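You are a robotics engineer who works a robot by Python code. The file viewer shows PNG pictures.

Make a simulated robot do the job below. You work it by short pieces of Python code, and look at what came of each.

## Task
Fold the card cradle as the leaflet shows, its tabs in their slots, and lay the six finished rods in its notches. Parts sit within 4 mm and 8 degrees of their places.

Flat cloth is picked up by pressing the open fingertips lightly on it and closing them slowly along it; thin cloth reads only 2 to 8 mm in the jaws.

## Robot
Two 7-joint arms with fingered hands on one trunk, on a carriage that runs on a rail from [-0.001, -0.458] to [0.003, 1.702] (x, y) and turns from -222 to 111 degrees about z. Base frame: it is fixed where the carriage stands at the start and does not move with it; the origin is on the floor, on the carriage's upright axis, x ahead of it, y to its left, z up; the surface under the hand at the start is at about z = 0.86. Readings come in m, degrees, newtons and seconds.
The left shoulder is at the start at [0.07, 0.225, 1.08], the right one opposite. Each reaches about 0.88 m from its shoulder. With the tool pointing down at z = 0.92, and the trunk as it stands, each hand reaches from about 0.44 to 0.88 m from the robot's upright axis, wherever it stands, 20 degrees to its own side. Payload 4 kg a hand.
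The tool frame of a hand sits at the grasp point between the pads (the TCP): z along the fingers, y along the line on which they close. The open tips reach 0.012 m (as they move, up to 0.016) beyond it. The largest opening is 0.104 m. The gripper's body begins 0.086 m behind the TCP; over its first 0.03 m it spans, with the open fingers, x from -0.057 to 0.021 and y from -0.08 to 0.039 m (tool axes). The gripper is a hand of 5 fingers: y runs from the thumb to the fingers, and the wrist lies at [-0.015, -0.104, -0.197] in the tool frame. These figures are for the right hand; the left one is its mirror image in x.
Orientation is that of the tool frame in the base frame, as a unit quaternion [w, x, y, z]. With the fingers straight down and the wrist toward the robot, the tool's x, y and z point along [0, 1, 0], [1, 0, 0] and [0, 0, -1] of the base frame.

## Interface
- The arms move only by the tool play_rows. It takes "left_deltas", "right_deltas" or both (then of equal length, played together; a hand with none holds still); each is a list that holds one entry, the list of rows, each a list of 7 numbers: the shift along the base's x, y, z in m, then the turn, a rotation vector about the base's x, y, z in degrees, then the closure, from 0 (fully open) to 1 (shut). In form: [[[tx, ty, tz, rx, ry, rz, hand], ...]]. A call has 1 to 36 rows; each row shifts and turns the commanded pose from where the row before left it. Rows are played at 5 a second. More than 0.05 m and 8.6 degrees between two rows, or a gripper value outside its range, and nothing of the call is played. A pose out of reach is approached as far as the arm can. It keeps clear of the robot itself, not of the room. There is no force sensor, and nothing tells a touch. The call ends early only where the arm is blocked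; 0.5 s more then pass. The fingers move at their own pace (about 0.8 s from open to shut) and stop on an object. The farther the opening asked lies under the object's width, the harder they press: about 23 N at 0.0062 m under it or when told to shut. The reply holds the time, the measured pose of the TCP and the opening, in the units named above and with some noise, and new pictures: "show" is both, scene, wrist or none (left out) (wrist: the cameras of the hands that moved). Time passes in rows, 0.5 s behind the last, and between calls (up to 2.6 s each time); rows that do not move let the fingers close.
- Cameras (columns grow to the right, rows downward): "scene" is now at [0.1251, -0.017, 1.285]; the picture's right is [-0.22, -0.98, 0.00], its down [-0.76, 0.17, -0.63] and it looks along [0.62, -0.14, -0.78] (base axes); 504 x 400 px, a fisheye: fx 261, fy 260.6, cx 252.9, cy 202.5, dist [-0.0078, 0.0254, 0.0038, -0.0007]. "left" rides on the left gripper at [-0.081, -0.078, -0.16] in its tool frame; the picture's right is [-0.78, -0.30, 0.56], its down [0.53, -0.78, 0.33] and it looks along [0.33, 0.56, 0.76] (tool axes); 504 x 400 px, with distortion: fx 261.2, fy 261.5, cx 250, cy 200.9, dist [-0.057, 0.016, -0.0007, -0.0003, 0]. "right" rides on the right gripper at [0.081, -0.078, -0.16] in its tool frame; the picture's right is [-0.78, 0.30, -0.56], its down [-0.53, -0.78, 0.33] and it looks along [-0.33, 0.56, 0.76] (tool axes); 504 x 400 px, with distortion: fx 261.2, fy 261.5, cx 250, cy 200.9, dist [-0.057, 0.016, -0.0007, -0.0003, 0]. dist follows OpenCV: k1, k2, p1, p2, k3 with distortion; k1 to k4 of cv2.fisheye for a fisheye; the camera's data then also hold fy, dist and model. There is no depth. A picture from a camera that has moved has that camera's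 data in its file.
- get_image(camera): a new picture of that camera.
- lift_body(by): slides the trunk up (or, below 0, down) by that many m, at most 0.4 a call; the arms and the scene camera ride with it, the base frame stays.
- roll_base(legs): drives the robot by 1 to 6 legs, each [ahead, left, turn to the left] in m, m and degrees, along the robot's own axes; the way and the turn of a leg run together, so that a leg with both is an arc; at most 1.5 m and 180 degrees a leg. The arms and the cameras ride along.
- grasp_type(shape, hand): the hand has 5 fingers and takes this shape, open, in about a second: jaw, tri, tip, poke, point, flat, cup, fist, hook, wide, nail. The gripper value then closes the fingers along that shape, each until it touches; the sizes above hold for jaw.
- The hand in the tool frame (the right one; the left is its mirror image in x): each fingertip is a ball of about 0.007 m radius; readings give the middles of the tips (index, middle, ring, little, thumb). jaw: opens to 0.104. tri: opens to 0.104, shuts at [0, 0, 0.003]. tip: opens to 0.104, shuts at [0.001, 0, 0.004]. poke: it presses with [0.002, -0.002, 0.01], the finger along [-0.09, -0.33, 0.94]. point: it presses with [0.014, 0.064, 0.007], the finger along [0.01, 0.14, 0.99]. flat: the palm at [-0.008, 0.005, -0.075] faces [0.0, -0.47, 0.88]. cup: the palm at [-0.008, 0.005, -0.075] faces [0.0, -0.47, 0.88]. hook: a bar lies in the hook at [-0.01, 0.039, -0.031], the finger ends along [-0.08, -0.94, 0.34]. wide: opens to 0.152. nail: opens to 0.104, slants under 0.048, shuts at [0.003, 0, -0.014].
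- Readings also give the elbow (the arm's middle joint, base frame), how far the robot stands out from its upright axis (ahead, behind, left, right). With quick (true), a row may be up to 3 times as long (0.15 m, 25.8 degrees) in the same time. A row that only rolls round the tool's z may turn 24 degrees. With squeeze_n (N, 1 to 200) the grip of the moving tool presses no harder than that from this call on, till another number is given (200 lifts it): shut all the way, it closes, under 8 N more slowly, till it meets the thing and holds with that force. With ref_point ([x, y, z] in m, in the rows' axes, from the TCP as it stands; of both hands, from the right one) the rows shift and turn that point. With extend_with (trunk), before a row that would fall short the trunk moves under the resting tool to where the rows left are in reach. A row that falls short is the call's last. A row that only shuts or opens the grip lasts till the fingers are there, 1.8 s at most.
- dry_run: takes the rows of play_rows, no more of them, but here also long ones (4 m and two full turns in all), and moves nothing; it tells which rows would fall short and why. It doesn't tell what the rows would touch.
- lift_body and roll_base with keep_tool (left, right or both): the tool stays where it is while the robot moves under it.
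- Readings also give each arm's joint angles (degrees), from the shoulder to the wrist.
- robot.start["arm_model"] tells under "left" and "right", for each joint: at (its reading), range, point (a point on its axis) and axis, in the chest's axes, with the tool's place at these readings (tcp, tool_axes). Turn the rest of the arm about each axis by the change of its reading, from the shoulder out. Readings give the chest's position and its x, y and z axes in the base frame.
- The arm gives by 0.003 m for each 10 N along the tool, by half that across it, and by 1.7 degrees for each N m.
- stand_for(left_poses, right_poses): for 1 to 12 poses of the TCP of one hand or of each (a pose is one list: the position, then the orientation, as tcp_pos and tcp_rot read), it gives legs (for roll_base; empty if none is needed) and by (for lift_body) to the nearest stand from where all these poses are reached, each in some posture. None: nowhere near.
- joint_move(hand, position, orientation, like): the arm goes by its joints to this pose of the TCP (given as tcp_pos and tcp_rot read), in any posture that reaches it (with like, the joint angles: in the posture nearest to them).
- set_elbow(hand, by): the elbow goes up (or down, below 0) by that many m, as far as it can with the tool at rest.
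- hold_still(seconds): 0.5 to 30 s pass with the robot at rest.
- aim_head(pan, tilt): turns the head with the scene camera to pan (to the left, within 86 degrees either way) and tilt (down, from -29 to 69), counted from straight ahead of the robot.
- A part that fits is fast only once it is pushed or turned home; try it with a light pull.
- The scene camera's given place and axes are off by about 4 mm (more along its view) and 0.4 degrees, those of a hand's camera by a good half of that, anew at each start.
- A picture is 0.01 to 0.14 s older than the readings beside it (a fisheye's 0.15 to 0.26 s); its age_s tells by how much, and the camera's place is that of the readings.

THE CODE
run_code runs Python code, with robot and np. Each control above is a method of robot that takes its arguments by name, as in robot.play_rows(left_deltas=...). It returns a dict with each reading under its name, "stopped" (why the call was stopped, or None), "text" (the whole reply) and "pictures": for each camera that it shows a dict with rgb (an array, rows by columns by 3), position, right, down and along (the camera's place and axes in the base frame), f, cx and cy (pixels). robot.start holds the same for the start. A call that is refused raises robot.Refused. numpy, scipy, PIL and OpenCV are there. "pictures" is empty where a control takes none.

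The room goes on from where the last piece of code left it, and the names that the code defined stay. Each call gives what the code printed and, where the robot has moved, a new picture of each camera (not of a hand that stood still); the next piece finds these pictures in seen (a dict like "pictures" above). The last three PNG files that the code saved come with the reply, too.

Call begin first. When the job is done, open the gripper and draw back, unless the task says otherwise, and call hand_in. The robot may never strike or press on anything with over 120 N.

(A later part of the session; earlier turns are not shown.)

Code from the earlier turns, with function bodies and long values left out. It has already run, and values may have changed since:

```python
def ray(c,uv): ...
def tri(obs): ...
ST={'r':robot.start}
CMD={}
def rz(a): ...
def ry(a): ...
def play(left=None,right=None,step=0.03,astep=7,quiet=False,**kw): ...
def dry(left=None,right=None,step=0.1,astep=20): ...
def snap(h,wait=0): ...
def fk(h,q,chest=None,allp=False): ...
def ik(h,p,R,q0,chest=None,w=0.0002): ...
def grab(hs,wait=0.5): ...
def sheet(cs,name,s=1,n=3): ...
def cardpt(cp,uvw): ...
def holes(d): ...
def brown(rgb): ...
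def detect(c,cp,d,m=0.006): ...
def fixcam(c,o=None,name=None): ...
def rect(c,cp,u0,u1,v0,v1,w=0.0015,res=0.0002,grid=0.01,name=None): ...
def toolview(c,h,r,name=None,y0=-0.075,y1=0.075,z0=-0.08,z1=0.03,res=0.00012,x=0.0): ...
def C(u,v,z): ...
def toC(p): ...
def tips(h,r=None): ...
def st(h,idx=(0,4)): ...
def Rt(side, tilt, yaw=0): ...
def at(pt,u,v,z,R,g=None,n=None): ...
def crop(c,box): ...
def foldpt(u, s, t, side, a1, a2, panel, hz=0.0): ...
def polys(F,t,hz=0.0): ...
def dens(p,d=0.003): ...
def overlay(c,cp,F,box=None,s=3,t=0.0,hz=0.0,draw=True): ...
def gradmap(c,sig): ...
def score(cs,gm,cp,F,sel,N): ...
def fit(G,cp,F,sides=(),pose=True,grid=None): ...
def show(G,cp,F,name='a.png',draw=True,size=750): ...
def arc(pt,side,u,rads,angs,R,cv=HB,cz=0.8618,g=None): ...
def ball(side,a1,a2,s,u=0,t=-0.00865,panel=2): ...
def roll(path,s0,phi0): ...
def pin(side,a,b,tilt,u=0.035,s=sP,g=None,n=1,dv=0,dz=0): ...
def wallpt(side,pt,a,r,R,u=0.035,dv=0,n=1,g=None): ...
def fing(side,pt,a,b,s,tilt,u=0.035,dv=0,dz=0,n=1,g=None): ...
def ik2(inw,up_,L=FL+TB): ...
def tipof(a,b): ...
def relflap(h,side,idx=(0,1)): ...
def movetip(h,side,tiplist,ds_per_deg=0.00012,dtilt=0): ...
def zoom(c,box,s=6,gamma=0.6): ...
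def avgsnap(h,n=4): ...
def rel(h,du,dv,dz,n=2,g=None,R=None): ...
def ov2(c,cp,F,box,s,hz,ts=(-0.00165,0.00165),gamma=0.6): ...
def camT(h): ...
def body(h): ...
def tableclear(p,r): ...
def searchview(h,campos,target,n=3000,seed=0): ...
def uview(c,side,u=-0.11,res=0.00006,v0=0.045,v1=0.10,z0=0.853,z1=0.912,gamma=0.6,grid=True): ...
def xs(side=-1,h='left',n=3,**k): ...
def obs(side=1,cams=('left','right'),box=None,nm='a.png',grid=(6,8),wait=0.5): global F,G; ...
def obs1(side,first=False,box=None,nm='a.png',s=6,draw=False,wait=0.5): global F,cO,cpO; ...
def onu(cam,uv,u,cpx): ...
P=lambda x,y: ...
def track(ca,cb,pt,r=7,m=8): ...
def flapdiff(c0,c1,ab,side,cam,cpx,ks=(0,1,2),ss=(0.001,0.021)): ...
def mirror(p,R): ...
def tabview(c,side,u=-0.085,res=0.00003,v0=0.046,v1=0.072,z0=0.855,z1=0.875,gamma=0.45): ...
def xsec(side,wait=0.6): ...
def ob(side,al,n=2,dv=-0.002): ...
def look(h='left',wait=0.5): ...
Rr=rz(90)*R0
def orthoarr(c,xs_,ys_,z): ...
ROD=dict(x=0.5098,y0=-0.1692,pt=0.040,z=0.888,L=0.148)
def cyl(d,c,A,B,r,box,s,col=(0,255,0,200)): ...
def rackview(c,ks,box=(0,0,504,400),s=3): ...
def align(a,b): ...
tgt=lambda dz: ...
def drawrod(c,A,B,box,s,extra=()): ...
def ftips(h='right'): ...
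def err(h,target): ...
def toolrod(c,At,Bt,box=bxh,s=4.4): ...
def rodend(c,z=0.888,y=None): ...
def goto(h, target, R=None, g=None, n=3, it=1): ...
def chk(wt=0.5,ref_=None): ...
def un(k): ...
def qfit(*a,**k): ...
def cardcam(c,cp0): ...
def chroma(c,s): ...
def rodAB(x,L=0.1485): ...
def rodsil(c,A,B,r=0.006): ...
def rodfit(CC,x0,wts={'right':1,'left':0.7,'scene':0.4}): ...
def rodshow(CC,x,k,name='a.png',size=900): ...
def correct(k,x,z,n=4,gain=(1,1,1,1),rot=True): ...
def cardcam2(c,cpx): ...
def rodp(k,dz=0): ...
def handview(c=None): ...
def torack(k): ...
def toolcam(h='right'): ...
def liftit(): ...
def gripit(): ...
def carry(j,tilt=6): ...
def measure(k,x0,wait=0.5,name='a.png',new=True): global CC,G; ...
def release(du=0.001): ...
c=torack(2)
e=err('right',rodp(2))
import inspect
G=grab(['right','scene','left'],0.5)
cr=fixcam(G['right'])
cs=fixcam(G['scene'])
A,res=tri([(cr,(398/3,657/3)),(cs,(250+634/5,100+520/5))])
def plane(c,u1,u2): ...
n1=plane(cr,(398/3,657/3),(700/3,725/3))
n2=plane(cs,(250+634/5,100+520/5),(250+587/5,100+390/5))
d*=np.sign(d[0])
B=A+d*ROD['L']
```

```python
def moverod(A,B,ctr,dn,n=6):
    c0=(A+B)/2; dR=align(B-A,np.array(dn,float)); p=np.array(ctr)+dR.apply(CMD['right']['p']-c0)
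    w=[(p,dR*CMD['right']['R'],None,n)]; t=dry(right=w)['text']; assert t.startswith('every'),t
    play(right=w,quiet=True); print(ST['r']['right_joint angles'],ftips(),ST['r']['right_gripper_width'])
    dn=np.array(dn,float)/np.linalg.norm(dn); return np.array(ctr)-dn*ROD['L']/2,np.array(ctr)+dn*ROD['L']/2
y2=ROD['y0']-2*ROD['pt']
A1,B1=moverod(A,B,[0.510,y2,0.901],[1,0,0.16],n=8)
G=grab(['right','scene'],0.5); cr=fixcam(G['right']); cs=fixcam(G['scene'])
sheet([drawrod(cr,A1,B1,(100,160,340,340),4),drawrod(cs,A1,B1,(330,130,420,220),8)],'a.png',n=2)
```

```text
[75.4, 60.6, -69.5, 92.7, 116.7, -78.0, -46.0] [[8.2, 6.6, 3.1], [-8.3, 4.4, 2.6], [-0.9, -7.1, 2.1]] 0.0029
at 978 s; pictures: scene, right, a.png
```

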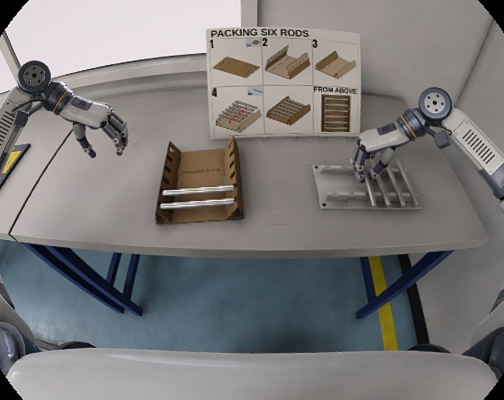

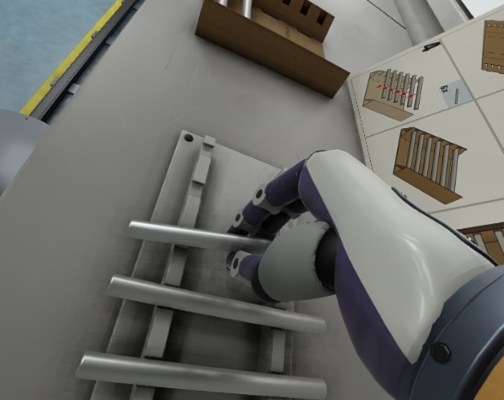

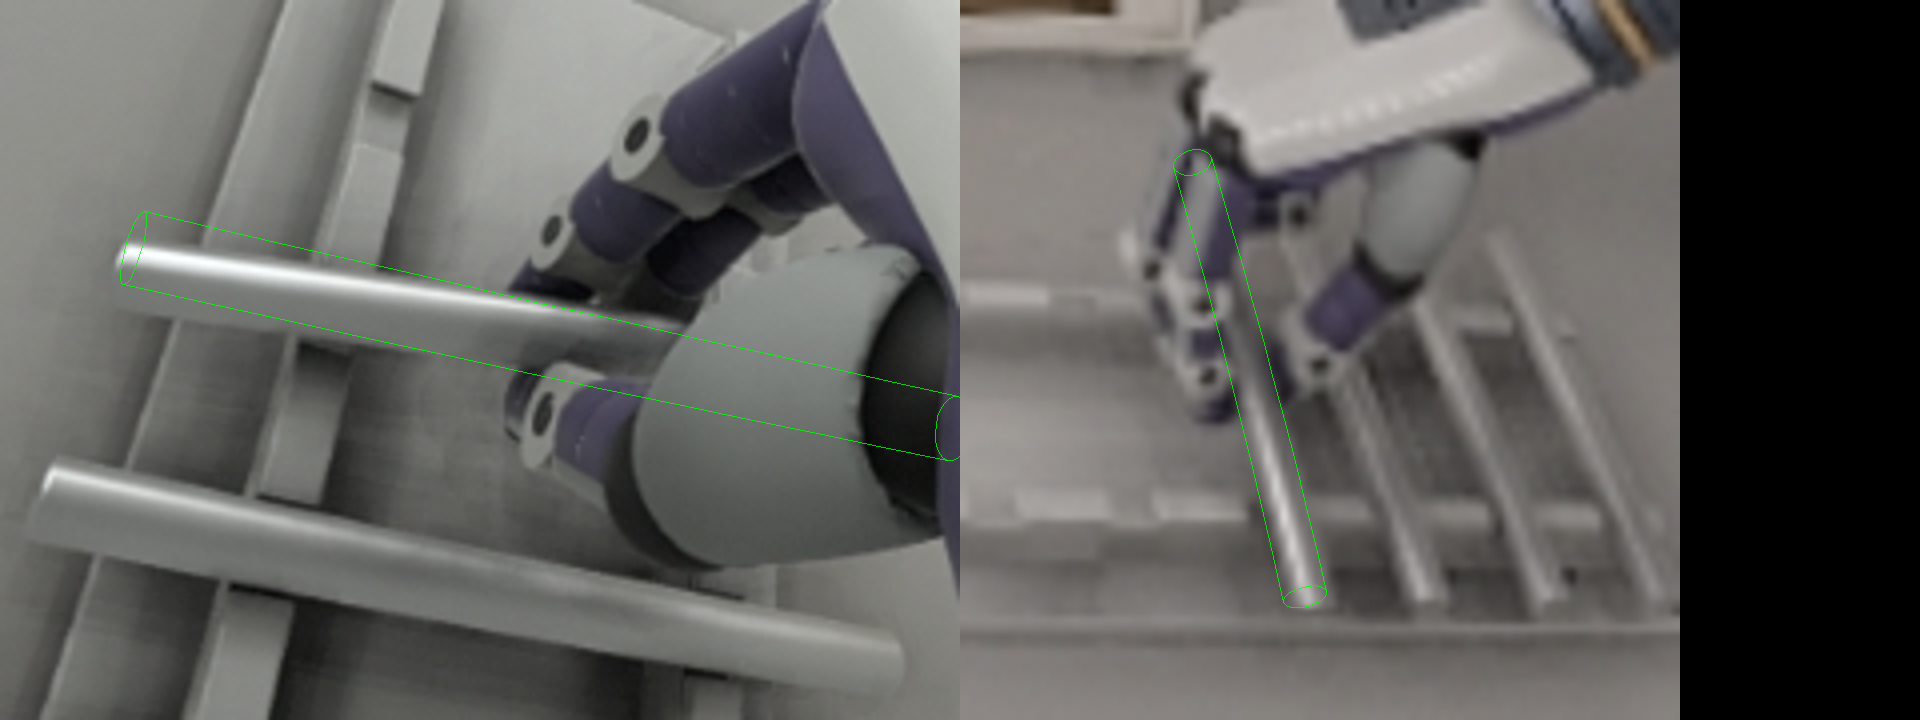

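```python
def rodtri(r1,r2,s1,s2):
    f=lambda u:(100+u[0]/4,160+u[1]/4); g=lambda u:(330+(u[0]-960)/8,130+u[1]/8)
    A,res=tri([(cr,f(r1)),(cs,g(s1))]); n1=plane(cr,f(r1),f(r2)); n2=plane(cs,g(s1),g(s2))
    d=np.cross(n1,n2); d/=np.linalg.norm(d); d*=np.sign(d[0]); B=A+d*ROD['L']; print(A,res,d,B,(A+B)/2); return A,B
A,B=rodtri((122,275),(500,327),(1311,598),(1255,385))
print(A+(B-A)*(0.47-A[0])/(B-A)[0],tips('right'))
sheet([drawrod(cr,A,B,(100,160,340,340),4),drawrod(cs,A,B,(330,130,420,220),8)],'a.png',n=2)
```

```text
[ 0.437  -0.2533  0.8869] [array([ 0.3, -0.1]), array([0.1, 0.1])] [0.9715 0.0608 0.229 ] [ 0.5808 -0.2443  0.9208] [ 0.5089 -0.2488  0.9038]
[ 0.47   -0.2512  0.8946] [[ 0.5034 -0.2411  0.892 ]
 [ 0.5188 -0.2471  0.8905]
 [ 0.5434 -0.2631  0.9537]
 [ 0.5562 -0.2666  0.9556]
 [ 0.5085 -0.2564  0.8909]]
at 978 s; pictures: a.png
```

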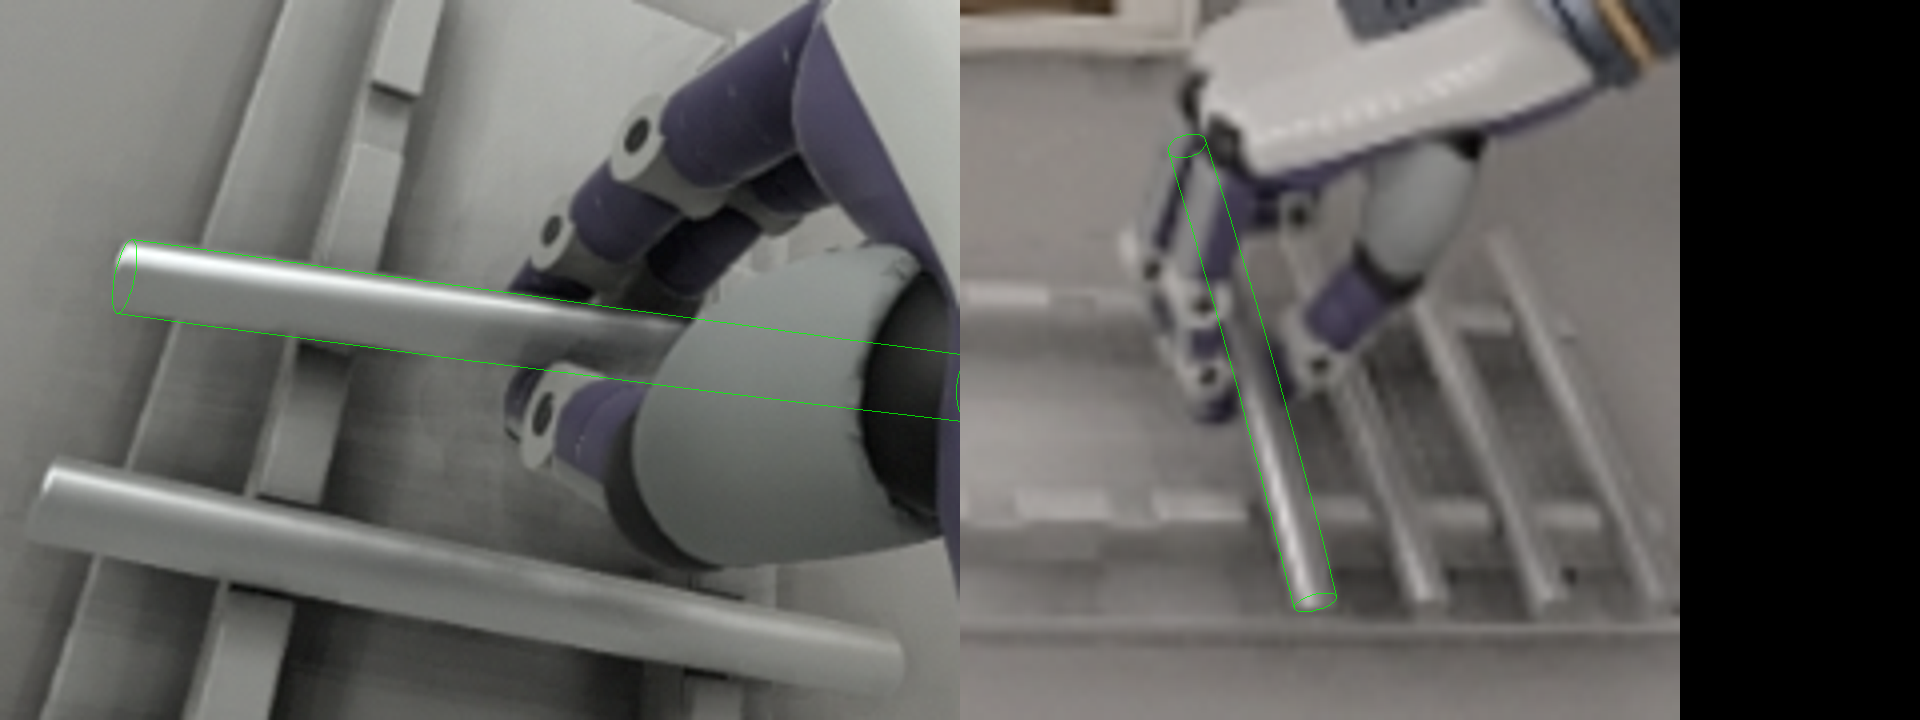

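```python
A1,B1=moverod(A,B,[0.5098,y2,0.891],[1,0,0.06],n=8)
G=grab(['right','scene'],0.5); cr=fixcam(G['right']); cs=fixcam(G['scene'])
print(tips('right'))
sheet([drawrod(cr,A1,B1,(100,160,340,340),4),drawrod(cs,A1,B1,(330,130,420,220),8)],'a.png',n=2)
```

```text
[75.6, 57.5, -72.2, 86.7, 119.4, -81.7, -41.5] [[8.5, 5.2, 3.5], [-8.9, 2.1, 2.8], [-0.1, -6.8, 3.3]] 0.0
[[ 0.5008 -0.2418  0.8806]
 [ 0.5161 -0.2493  0.8758]
 [ 0.5501 -0.2651  0.9342]
 [ 0.5627 -0.2694  0.934 ]
 [ 0.5063 -0.2547  0.8789]]
at 981 s; pictures: scene, right, a.png
```

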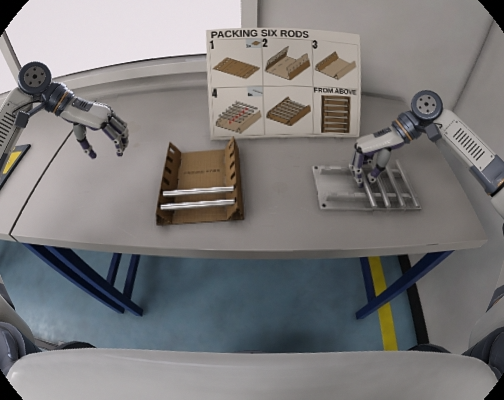

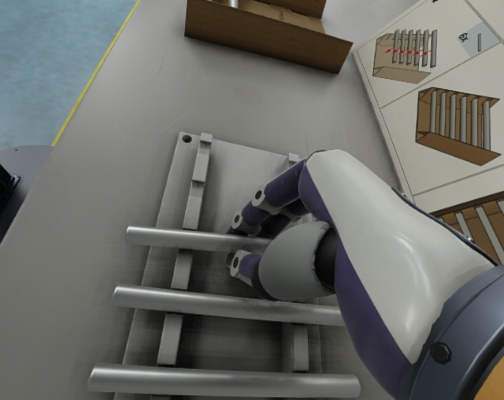

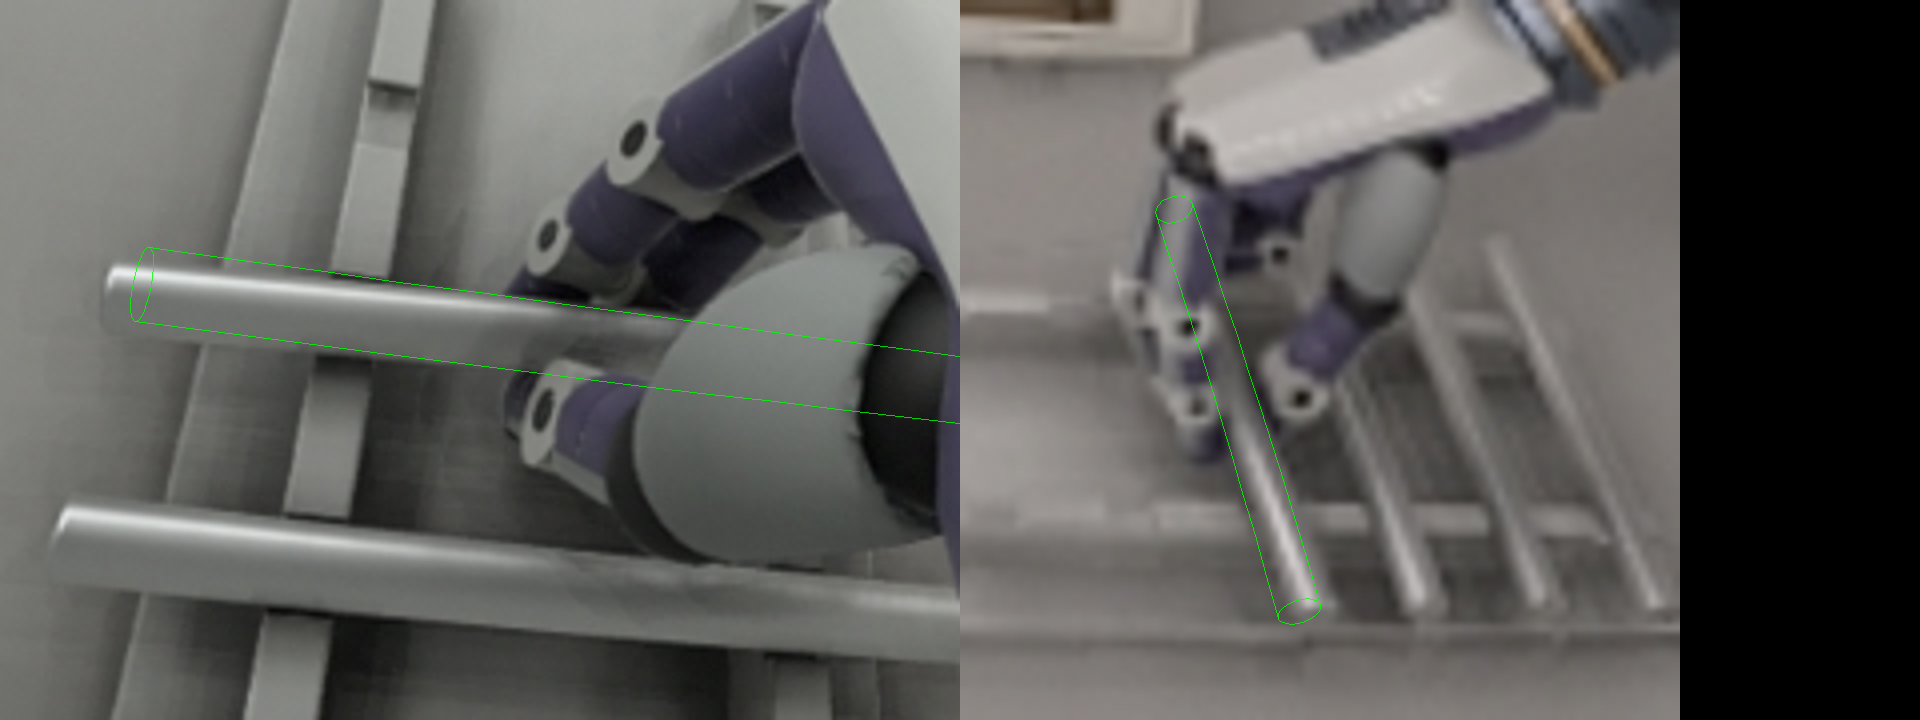

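```python
A,B=rodtri((107,300),(500,330),(1315,606),(1245,415))
print(A+(B-A)*(0.47-A[0])/(B-A)[0],A+(B-A)*(0.547-A[0])/(B-A)[0])
sheet([drawrod(cr,A,B,(100,160,340,340),4),drawrod(cs,A,B,(330,130,420,220),8)],'a.png',n=2)
rackview(cr,[2,3,4],box=(60,120,400,400),s=4).save('b.png')
```

```text
[ 0.4331 -0.2536  0.8902] [array([ 1.3, -0.8]), array([0.3, 0.2])] [0.9965 0.0606 0.0574] [ 0.5806 -0.2446  0.8987] [ 0.5069 -0.2491  0.8944]
[ 0.47   -0.2514  0.8923] [ 0.547  -0.2467  0.8967]
at 981 s; pictures: a.png, b.png
```

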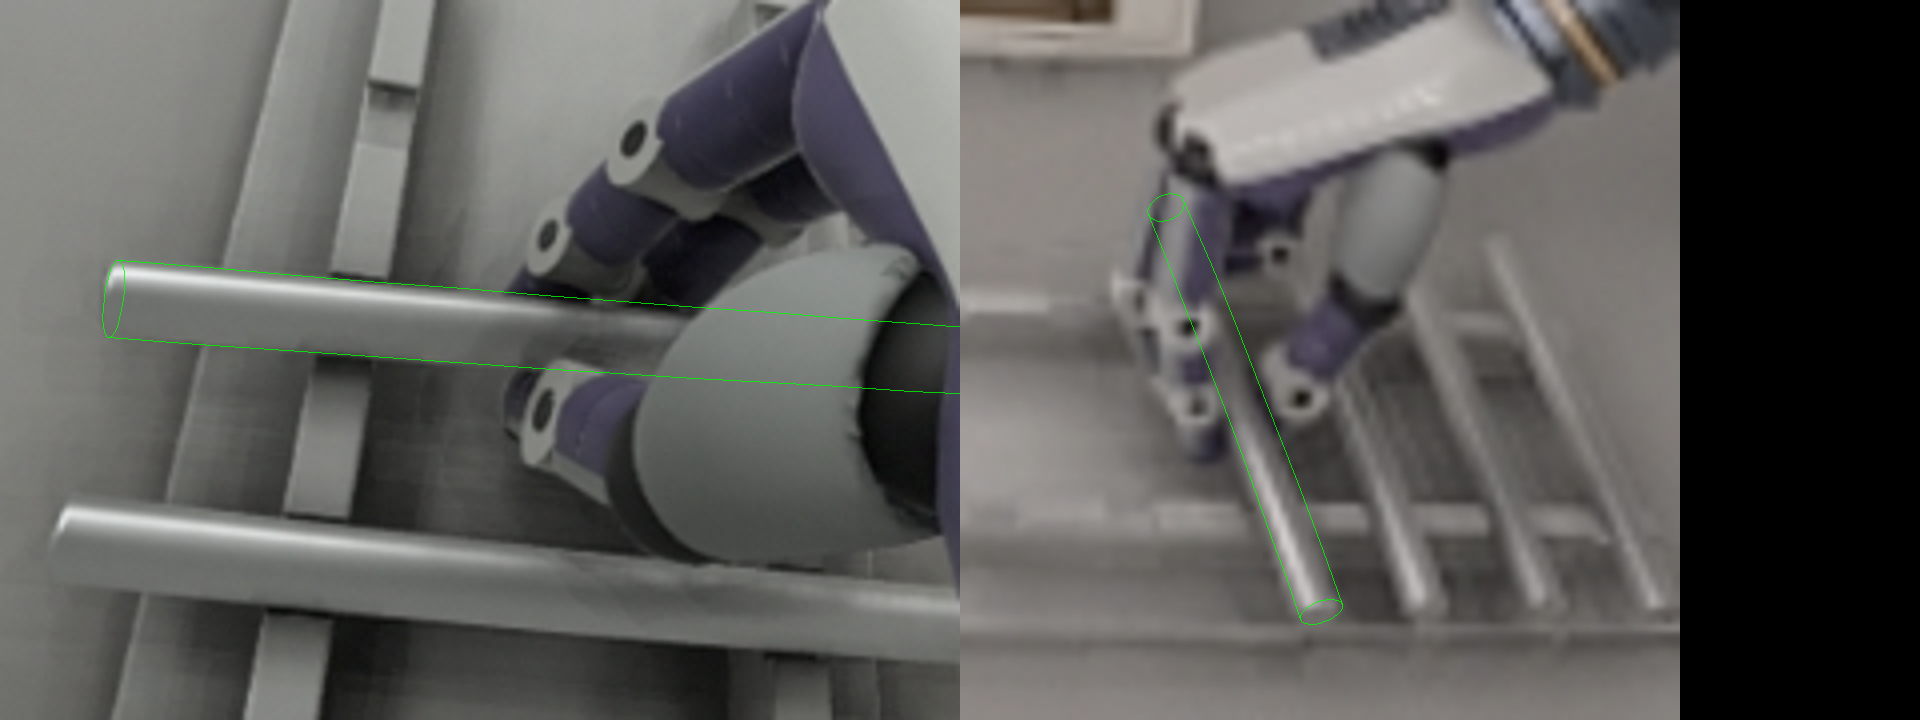

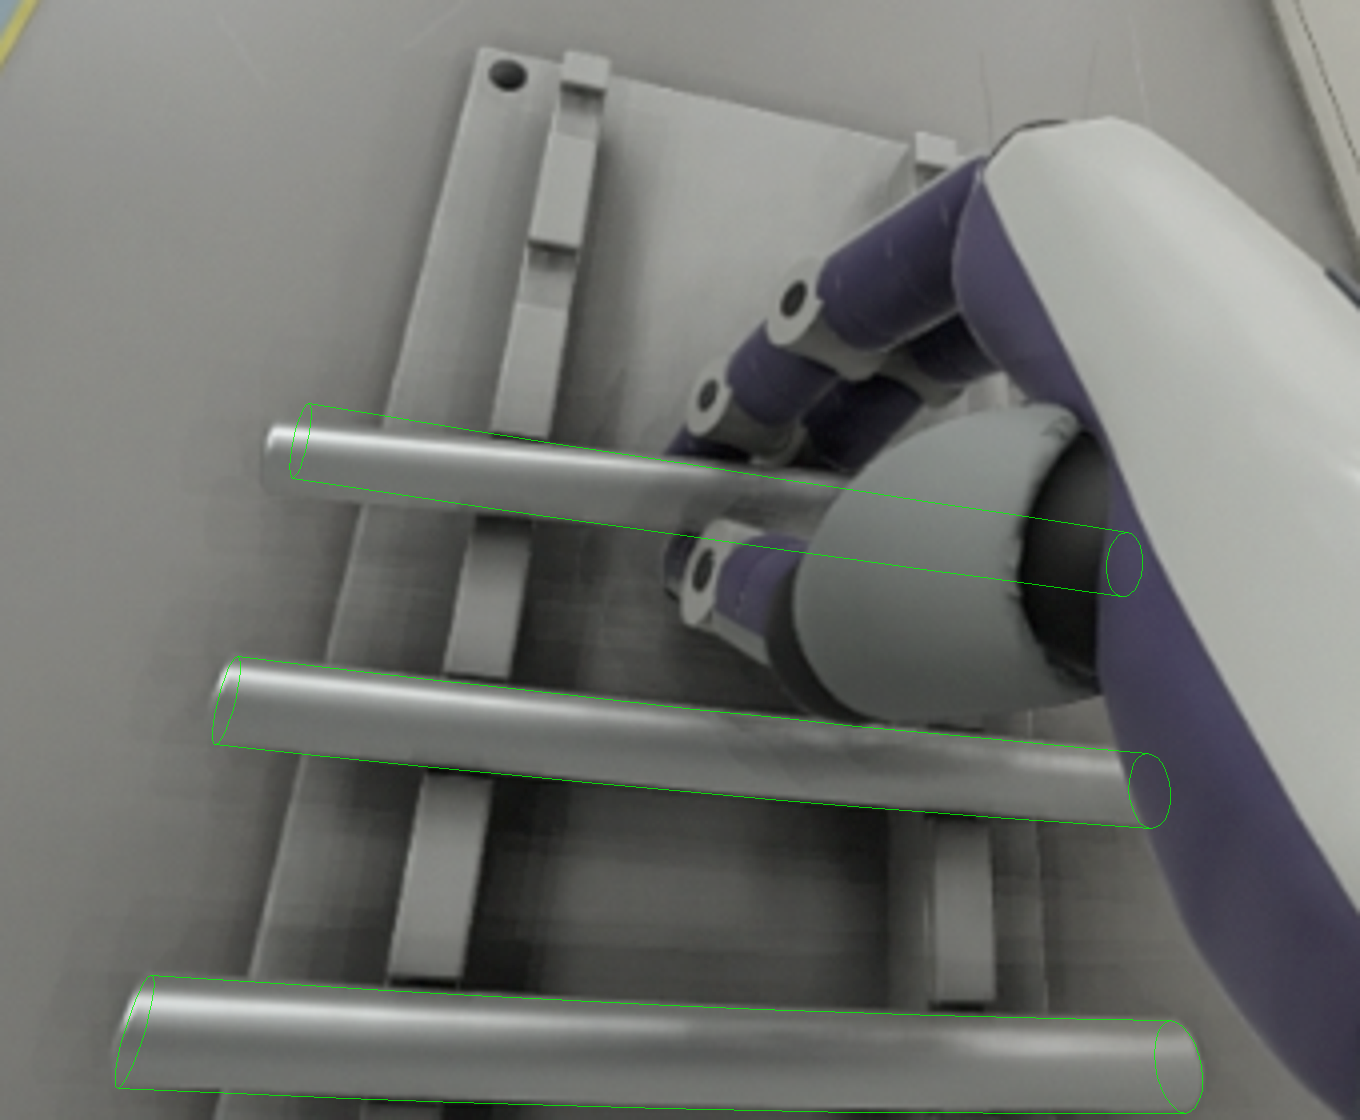

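```python
A1,B1=moverod(A,B,[0.508,y2,0.8925],[1,0,0.02],n=4)
p=CMD['right']['p'].copy()
play(right=[(p,None,0.96,2),(p,None,0.92,2),(p,None,0.88,2)],quiet=True)
G=grab(['right','scene'],0.5); cr=fixcam(G['right']); cs=fixcam(G['scene'])
print(tips('right'),ST['r']['right_gripper_width'])
rackview(cr,[2,3,4],box=(60,120,400,400),s=4).save('b.png')
rackview(cs,[2,3,4],box=(330,130,420,220),s=9).save('a.png')
```

```text
[75.2, 57.9, -72.1, 86.4, 119.8, -80.9, -38.4] [[8.5, 5.2, 3.5], [-8.9, 2.1, 2.8], [-0.4, -5.8, 2.5]] 0.0
[[ 0.5056 -0.2376  0.8806]
 [ 0.5211 -0.2404  0.8739]
 [ 0.5486 -0.2713  0.9249]
 [ 0.5609 -0.2776  0.927 ]
 [ 0.5058 -0.2646  0.8796]] 0.013
at 985 s; pictures: scene, right, b.png, a.png
```

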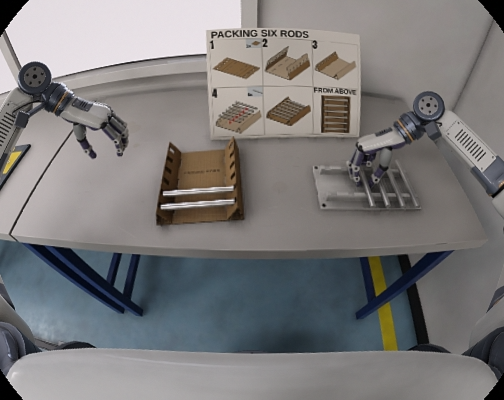

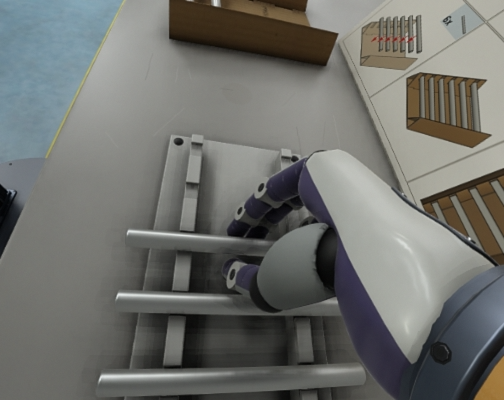

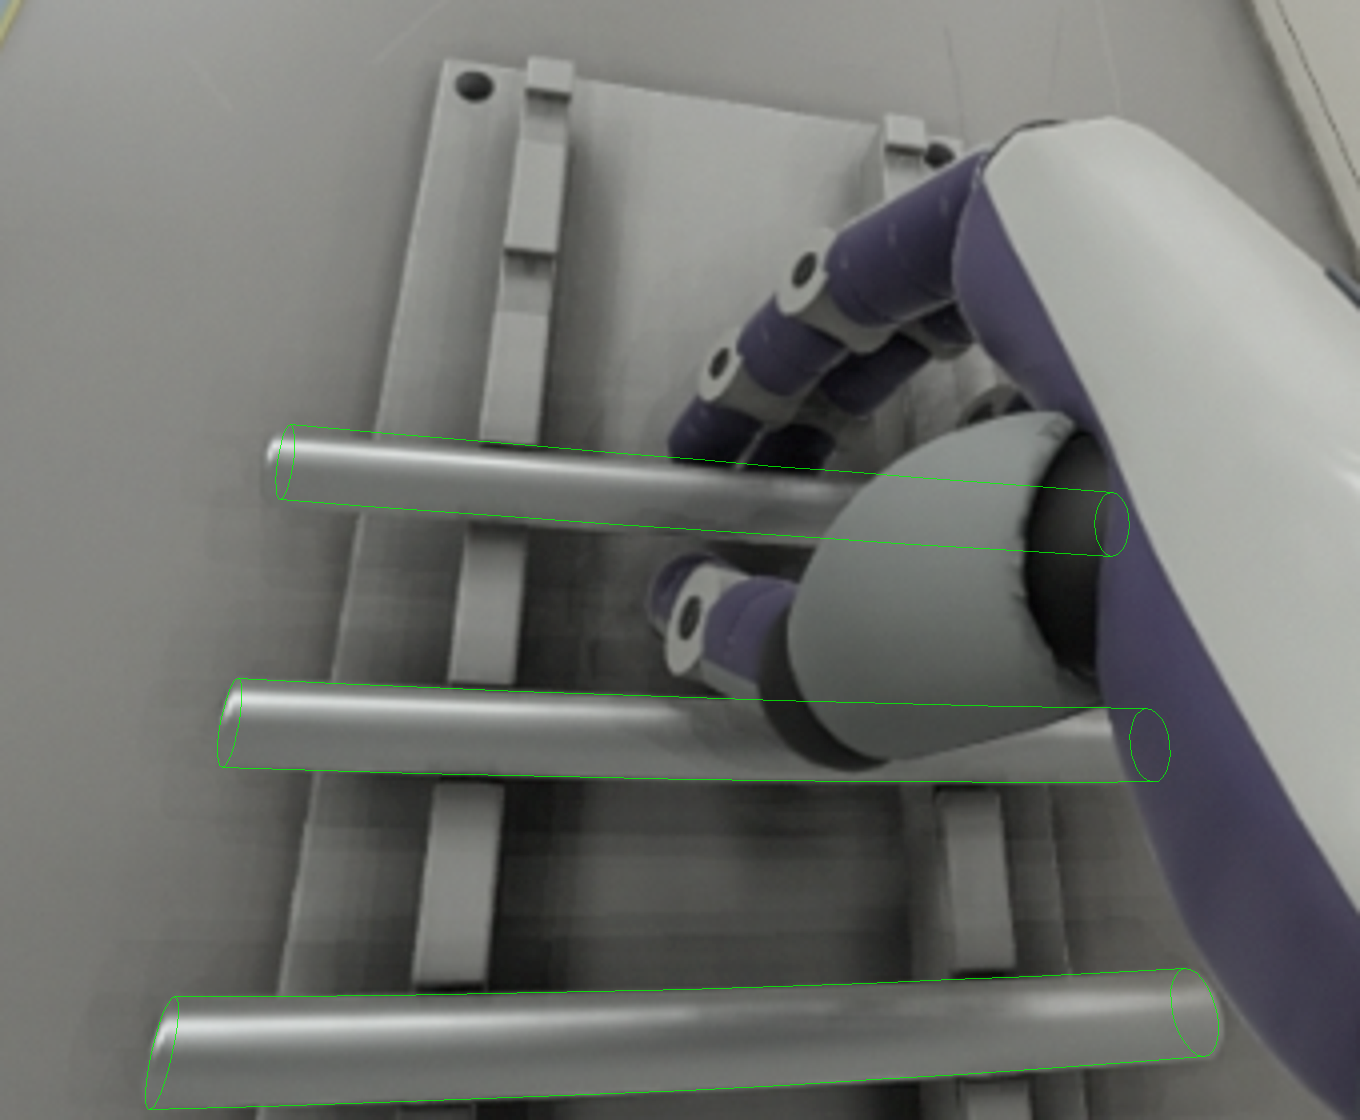

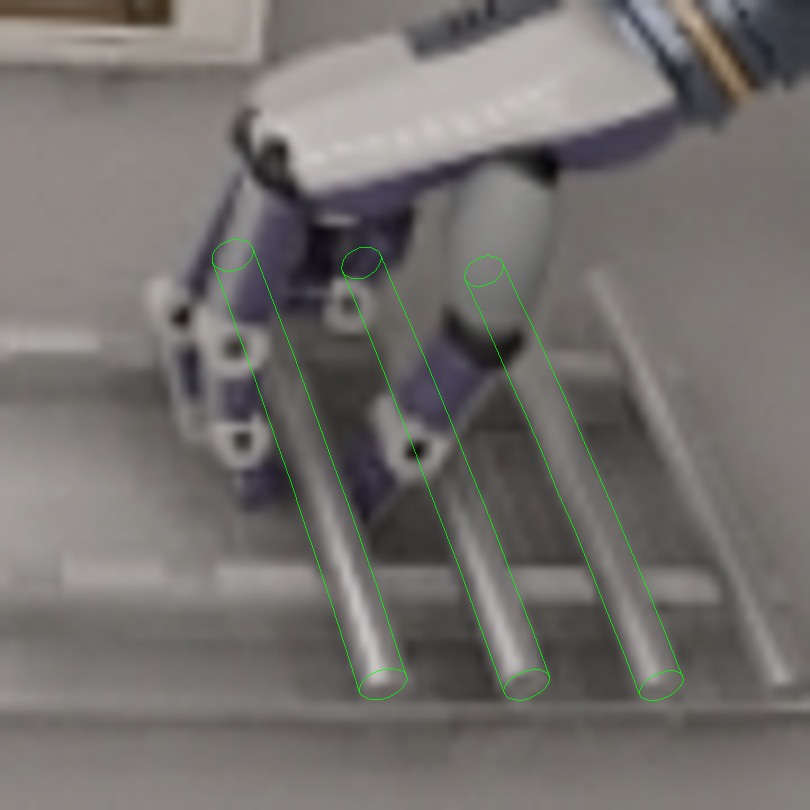

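```python
p=CMD['right']['p'].copy(); Rn=CMD['right']['R']
play(right=[(p+[0,0.003,0.001],None,0.84,2),(p+[0,0.0035,0.005],rz(5)*Rn,0.81,2),(p+[0,0.003,0.012],rz(8)*Rn,0.79,2),(p+[0,0.003,0.035],None,0.79,3),(rodp(2,0.03),Rr,0.79,5)],quiet=True)
G=grab(['right','scene'],0.5); cr=fixcam(G['right']); cs=fixcam(G['scene'])
print(tips('right'),ST['r']['right_gripper_width'])
rackview(cr,[2,3,4],box=(60,120,400,400),s=4).save('b.png')
rackview(cs,[2,3,4,5],box=(330,130,430,220),s=9).save('a.png')
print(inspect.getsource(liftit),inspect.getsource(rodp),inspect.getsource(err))
```

```text
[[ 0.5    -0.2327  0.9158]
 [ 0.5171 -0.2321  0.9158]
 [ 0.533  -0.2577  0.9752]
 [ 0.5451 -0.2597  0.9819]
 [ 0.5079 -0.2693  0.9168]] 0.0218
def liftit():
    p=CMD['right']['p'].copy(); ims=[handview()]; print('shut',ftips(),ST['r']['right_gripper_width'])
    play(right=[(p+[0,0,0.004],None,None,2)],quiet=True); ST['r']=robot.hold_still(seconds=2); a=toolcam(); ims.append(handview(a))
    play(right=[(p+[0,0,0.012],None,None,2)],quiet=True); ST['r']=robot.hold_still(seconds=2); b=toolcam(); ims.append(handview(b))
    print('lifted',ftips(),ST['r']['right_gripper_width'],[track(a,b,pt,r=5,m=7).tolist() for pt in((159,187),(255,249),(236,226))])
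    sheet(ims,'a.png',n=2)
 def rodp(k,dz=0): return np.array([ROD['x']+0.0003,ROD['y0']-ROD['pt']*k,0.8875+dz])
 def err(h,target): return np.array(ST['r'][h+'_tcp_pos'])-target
at 989 s; pictures: scene, right, b.png, a.png
```

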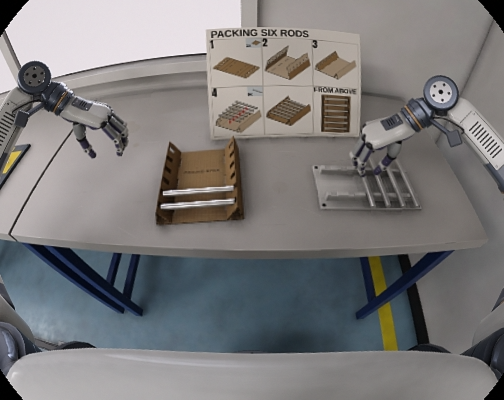

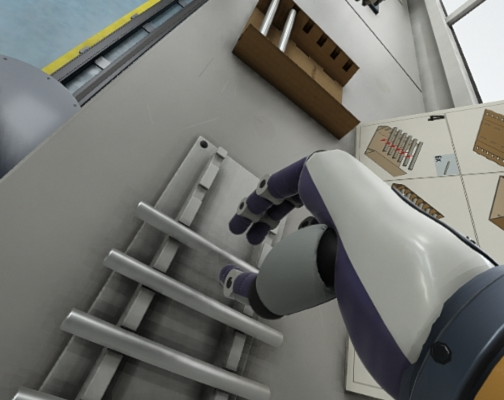

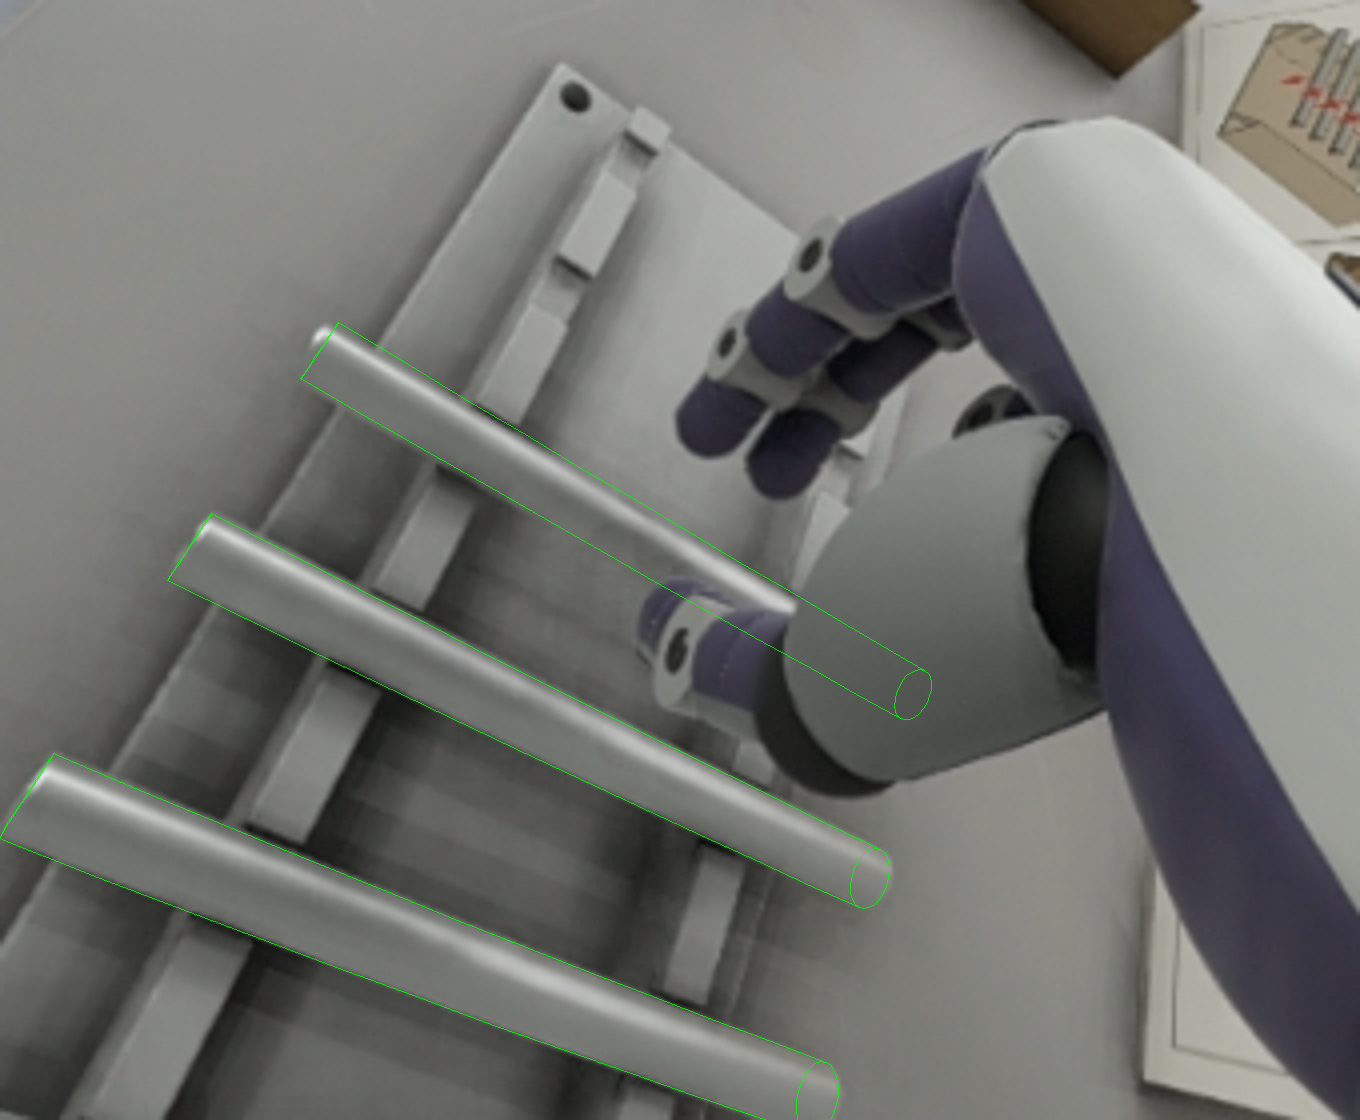

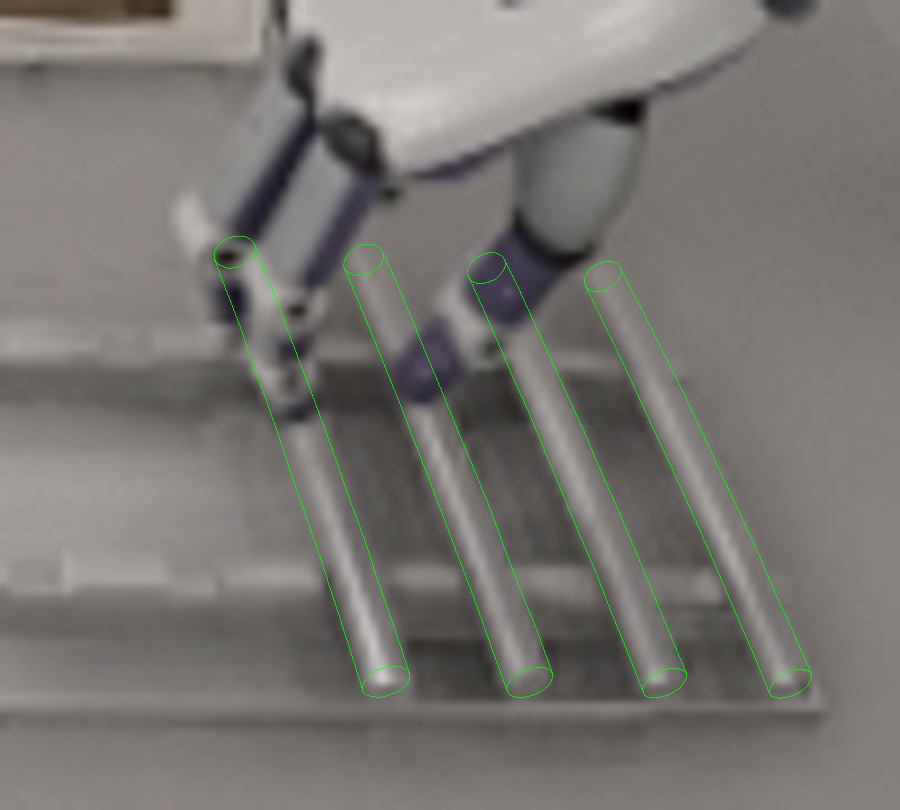

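```python
def settle(T):
    e1=err('right',CMD['right']['p'])
    play(right=[(T+[0,0,0.012]-e1*0.7,None,None,2)],quiet=True); e2=err('right',CMD['right']['p'])
    play(right=[(T+[0,0,0.003]-(e1+e2)/2,None,None,2)],quiet=True); e3=err('right',CMD['right']['p'])
    play(right=[(T-(e3*0.6+e2*0.4),None,None,2)],quiet=True)
    zs=[np.array(ST['r']['right_tcp_pos'])]
    for i in range(2): ST['r']=robot.hold_still(seconds=0.5); zs.append(np.array(ST['r']['right_tcp_pos']))
    print('err',((np.array(zs)-T)*1000).round(1).tolist(),ST['r']['right_joint angles'])
T=np.array([0.5083,y2-0.0005,0.8882]); settle(T)
G=grab(['right'],0.5); rackview(fixcam(G['right']),[2,3,4],box=(60,120,400,400),s=4).save('b.png'); print(tips('right'))
```

```text
err [[0.2, 0.8, -2.0], [0.2, 1.1, -2.1], [0.2, 1.2, -2.0]] [74.5, 61.0, -68.9, 95.8, 114.5, -77.9, -58.3]
[[ 0.5002 -0.2305  0.8824]
 [ 0.5173 -0.2299  0.8824]
 [ 0.5332 -0.2555  0.9418]
 [ 0.5453 -0.2575  0.9485]
 [ 0.5081 -0.2671  0.8834]]
at 993 s; pictures: scene, right, b.png
```

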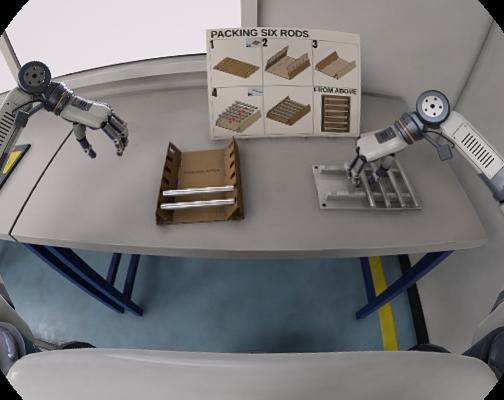

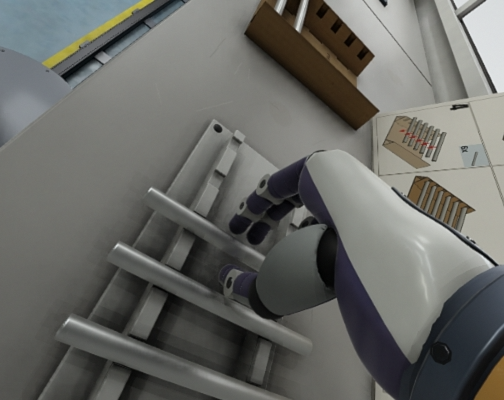

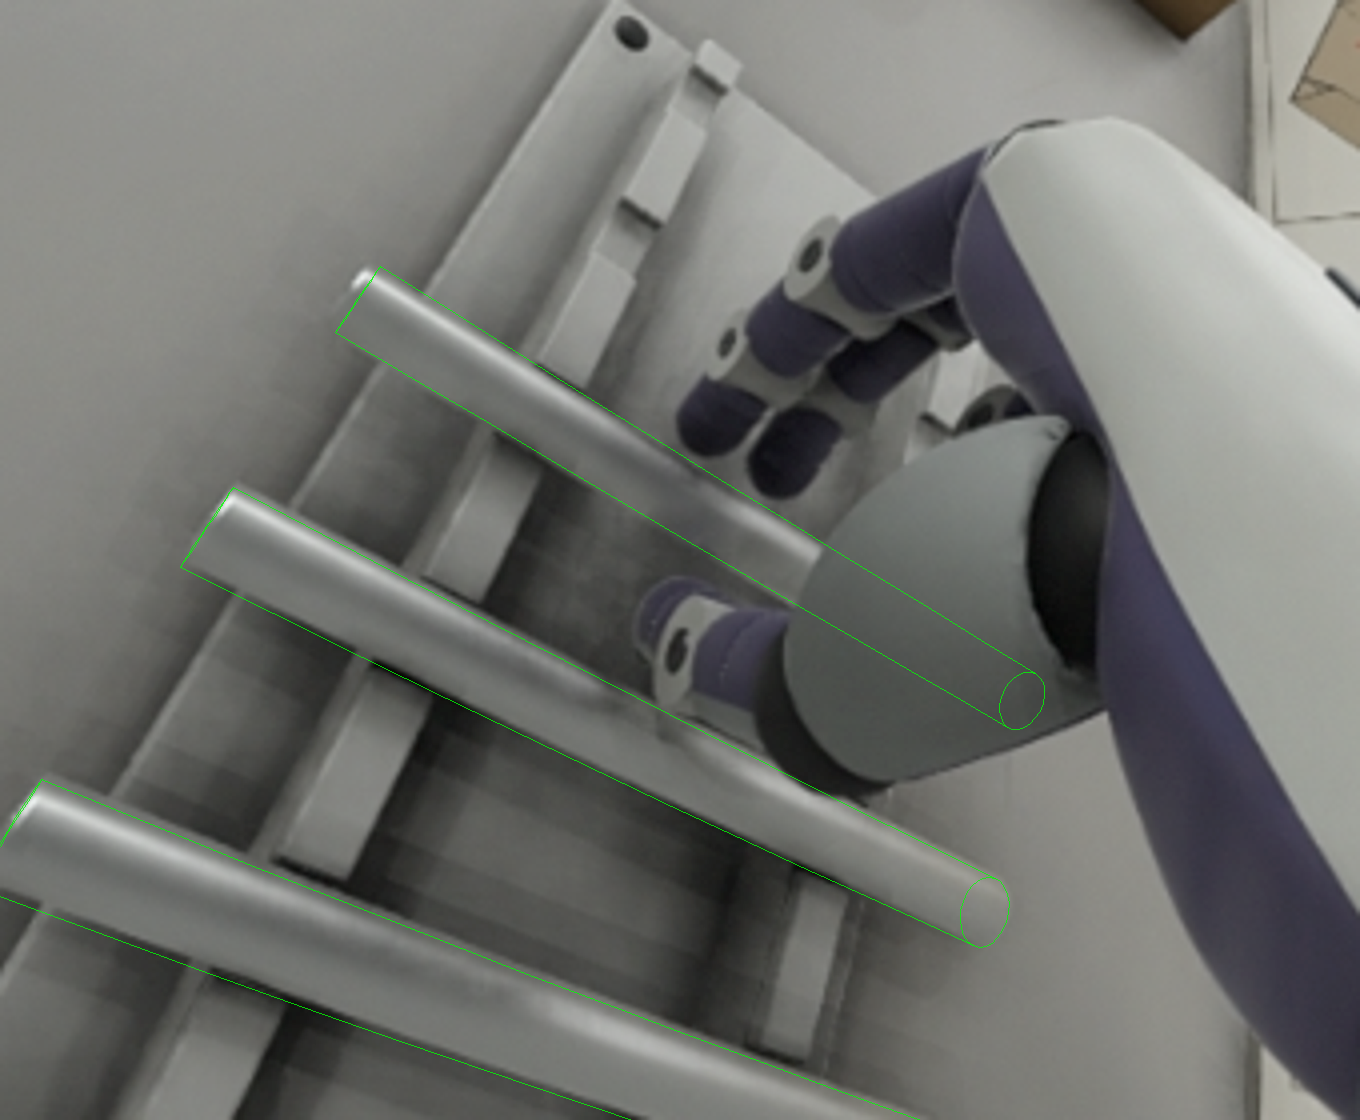

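```python
play(right=[(CMD['right']['p']+[0,-0.0005,0.0018],None,None,2)],quiet=True)
for i in range(2): ST['r']=robot.hold_still(seconds=0.5); print((err('right',T)*1000).round(1))
G=grab(['right'],0.5); rackview(fixcam(G['right']),[2,3,4],box=(60,120,400,400),s=4).save('b.png'); print(tips('right'))
```

```text
[1.1 1.1 0.8]
[1.1 1.2 0.7]
[[ 0.5011 -0.2305  0.8851]
 [ 0.5182 -0.2299  0.8851]
 [ 0.5341 -0.2555  0.9445]
 [ 0.5462 -0.2575  0.9512]
 [ 0.509  -0.2671  0.8861]]
at 995 s; pictures: scene, b.png
```

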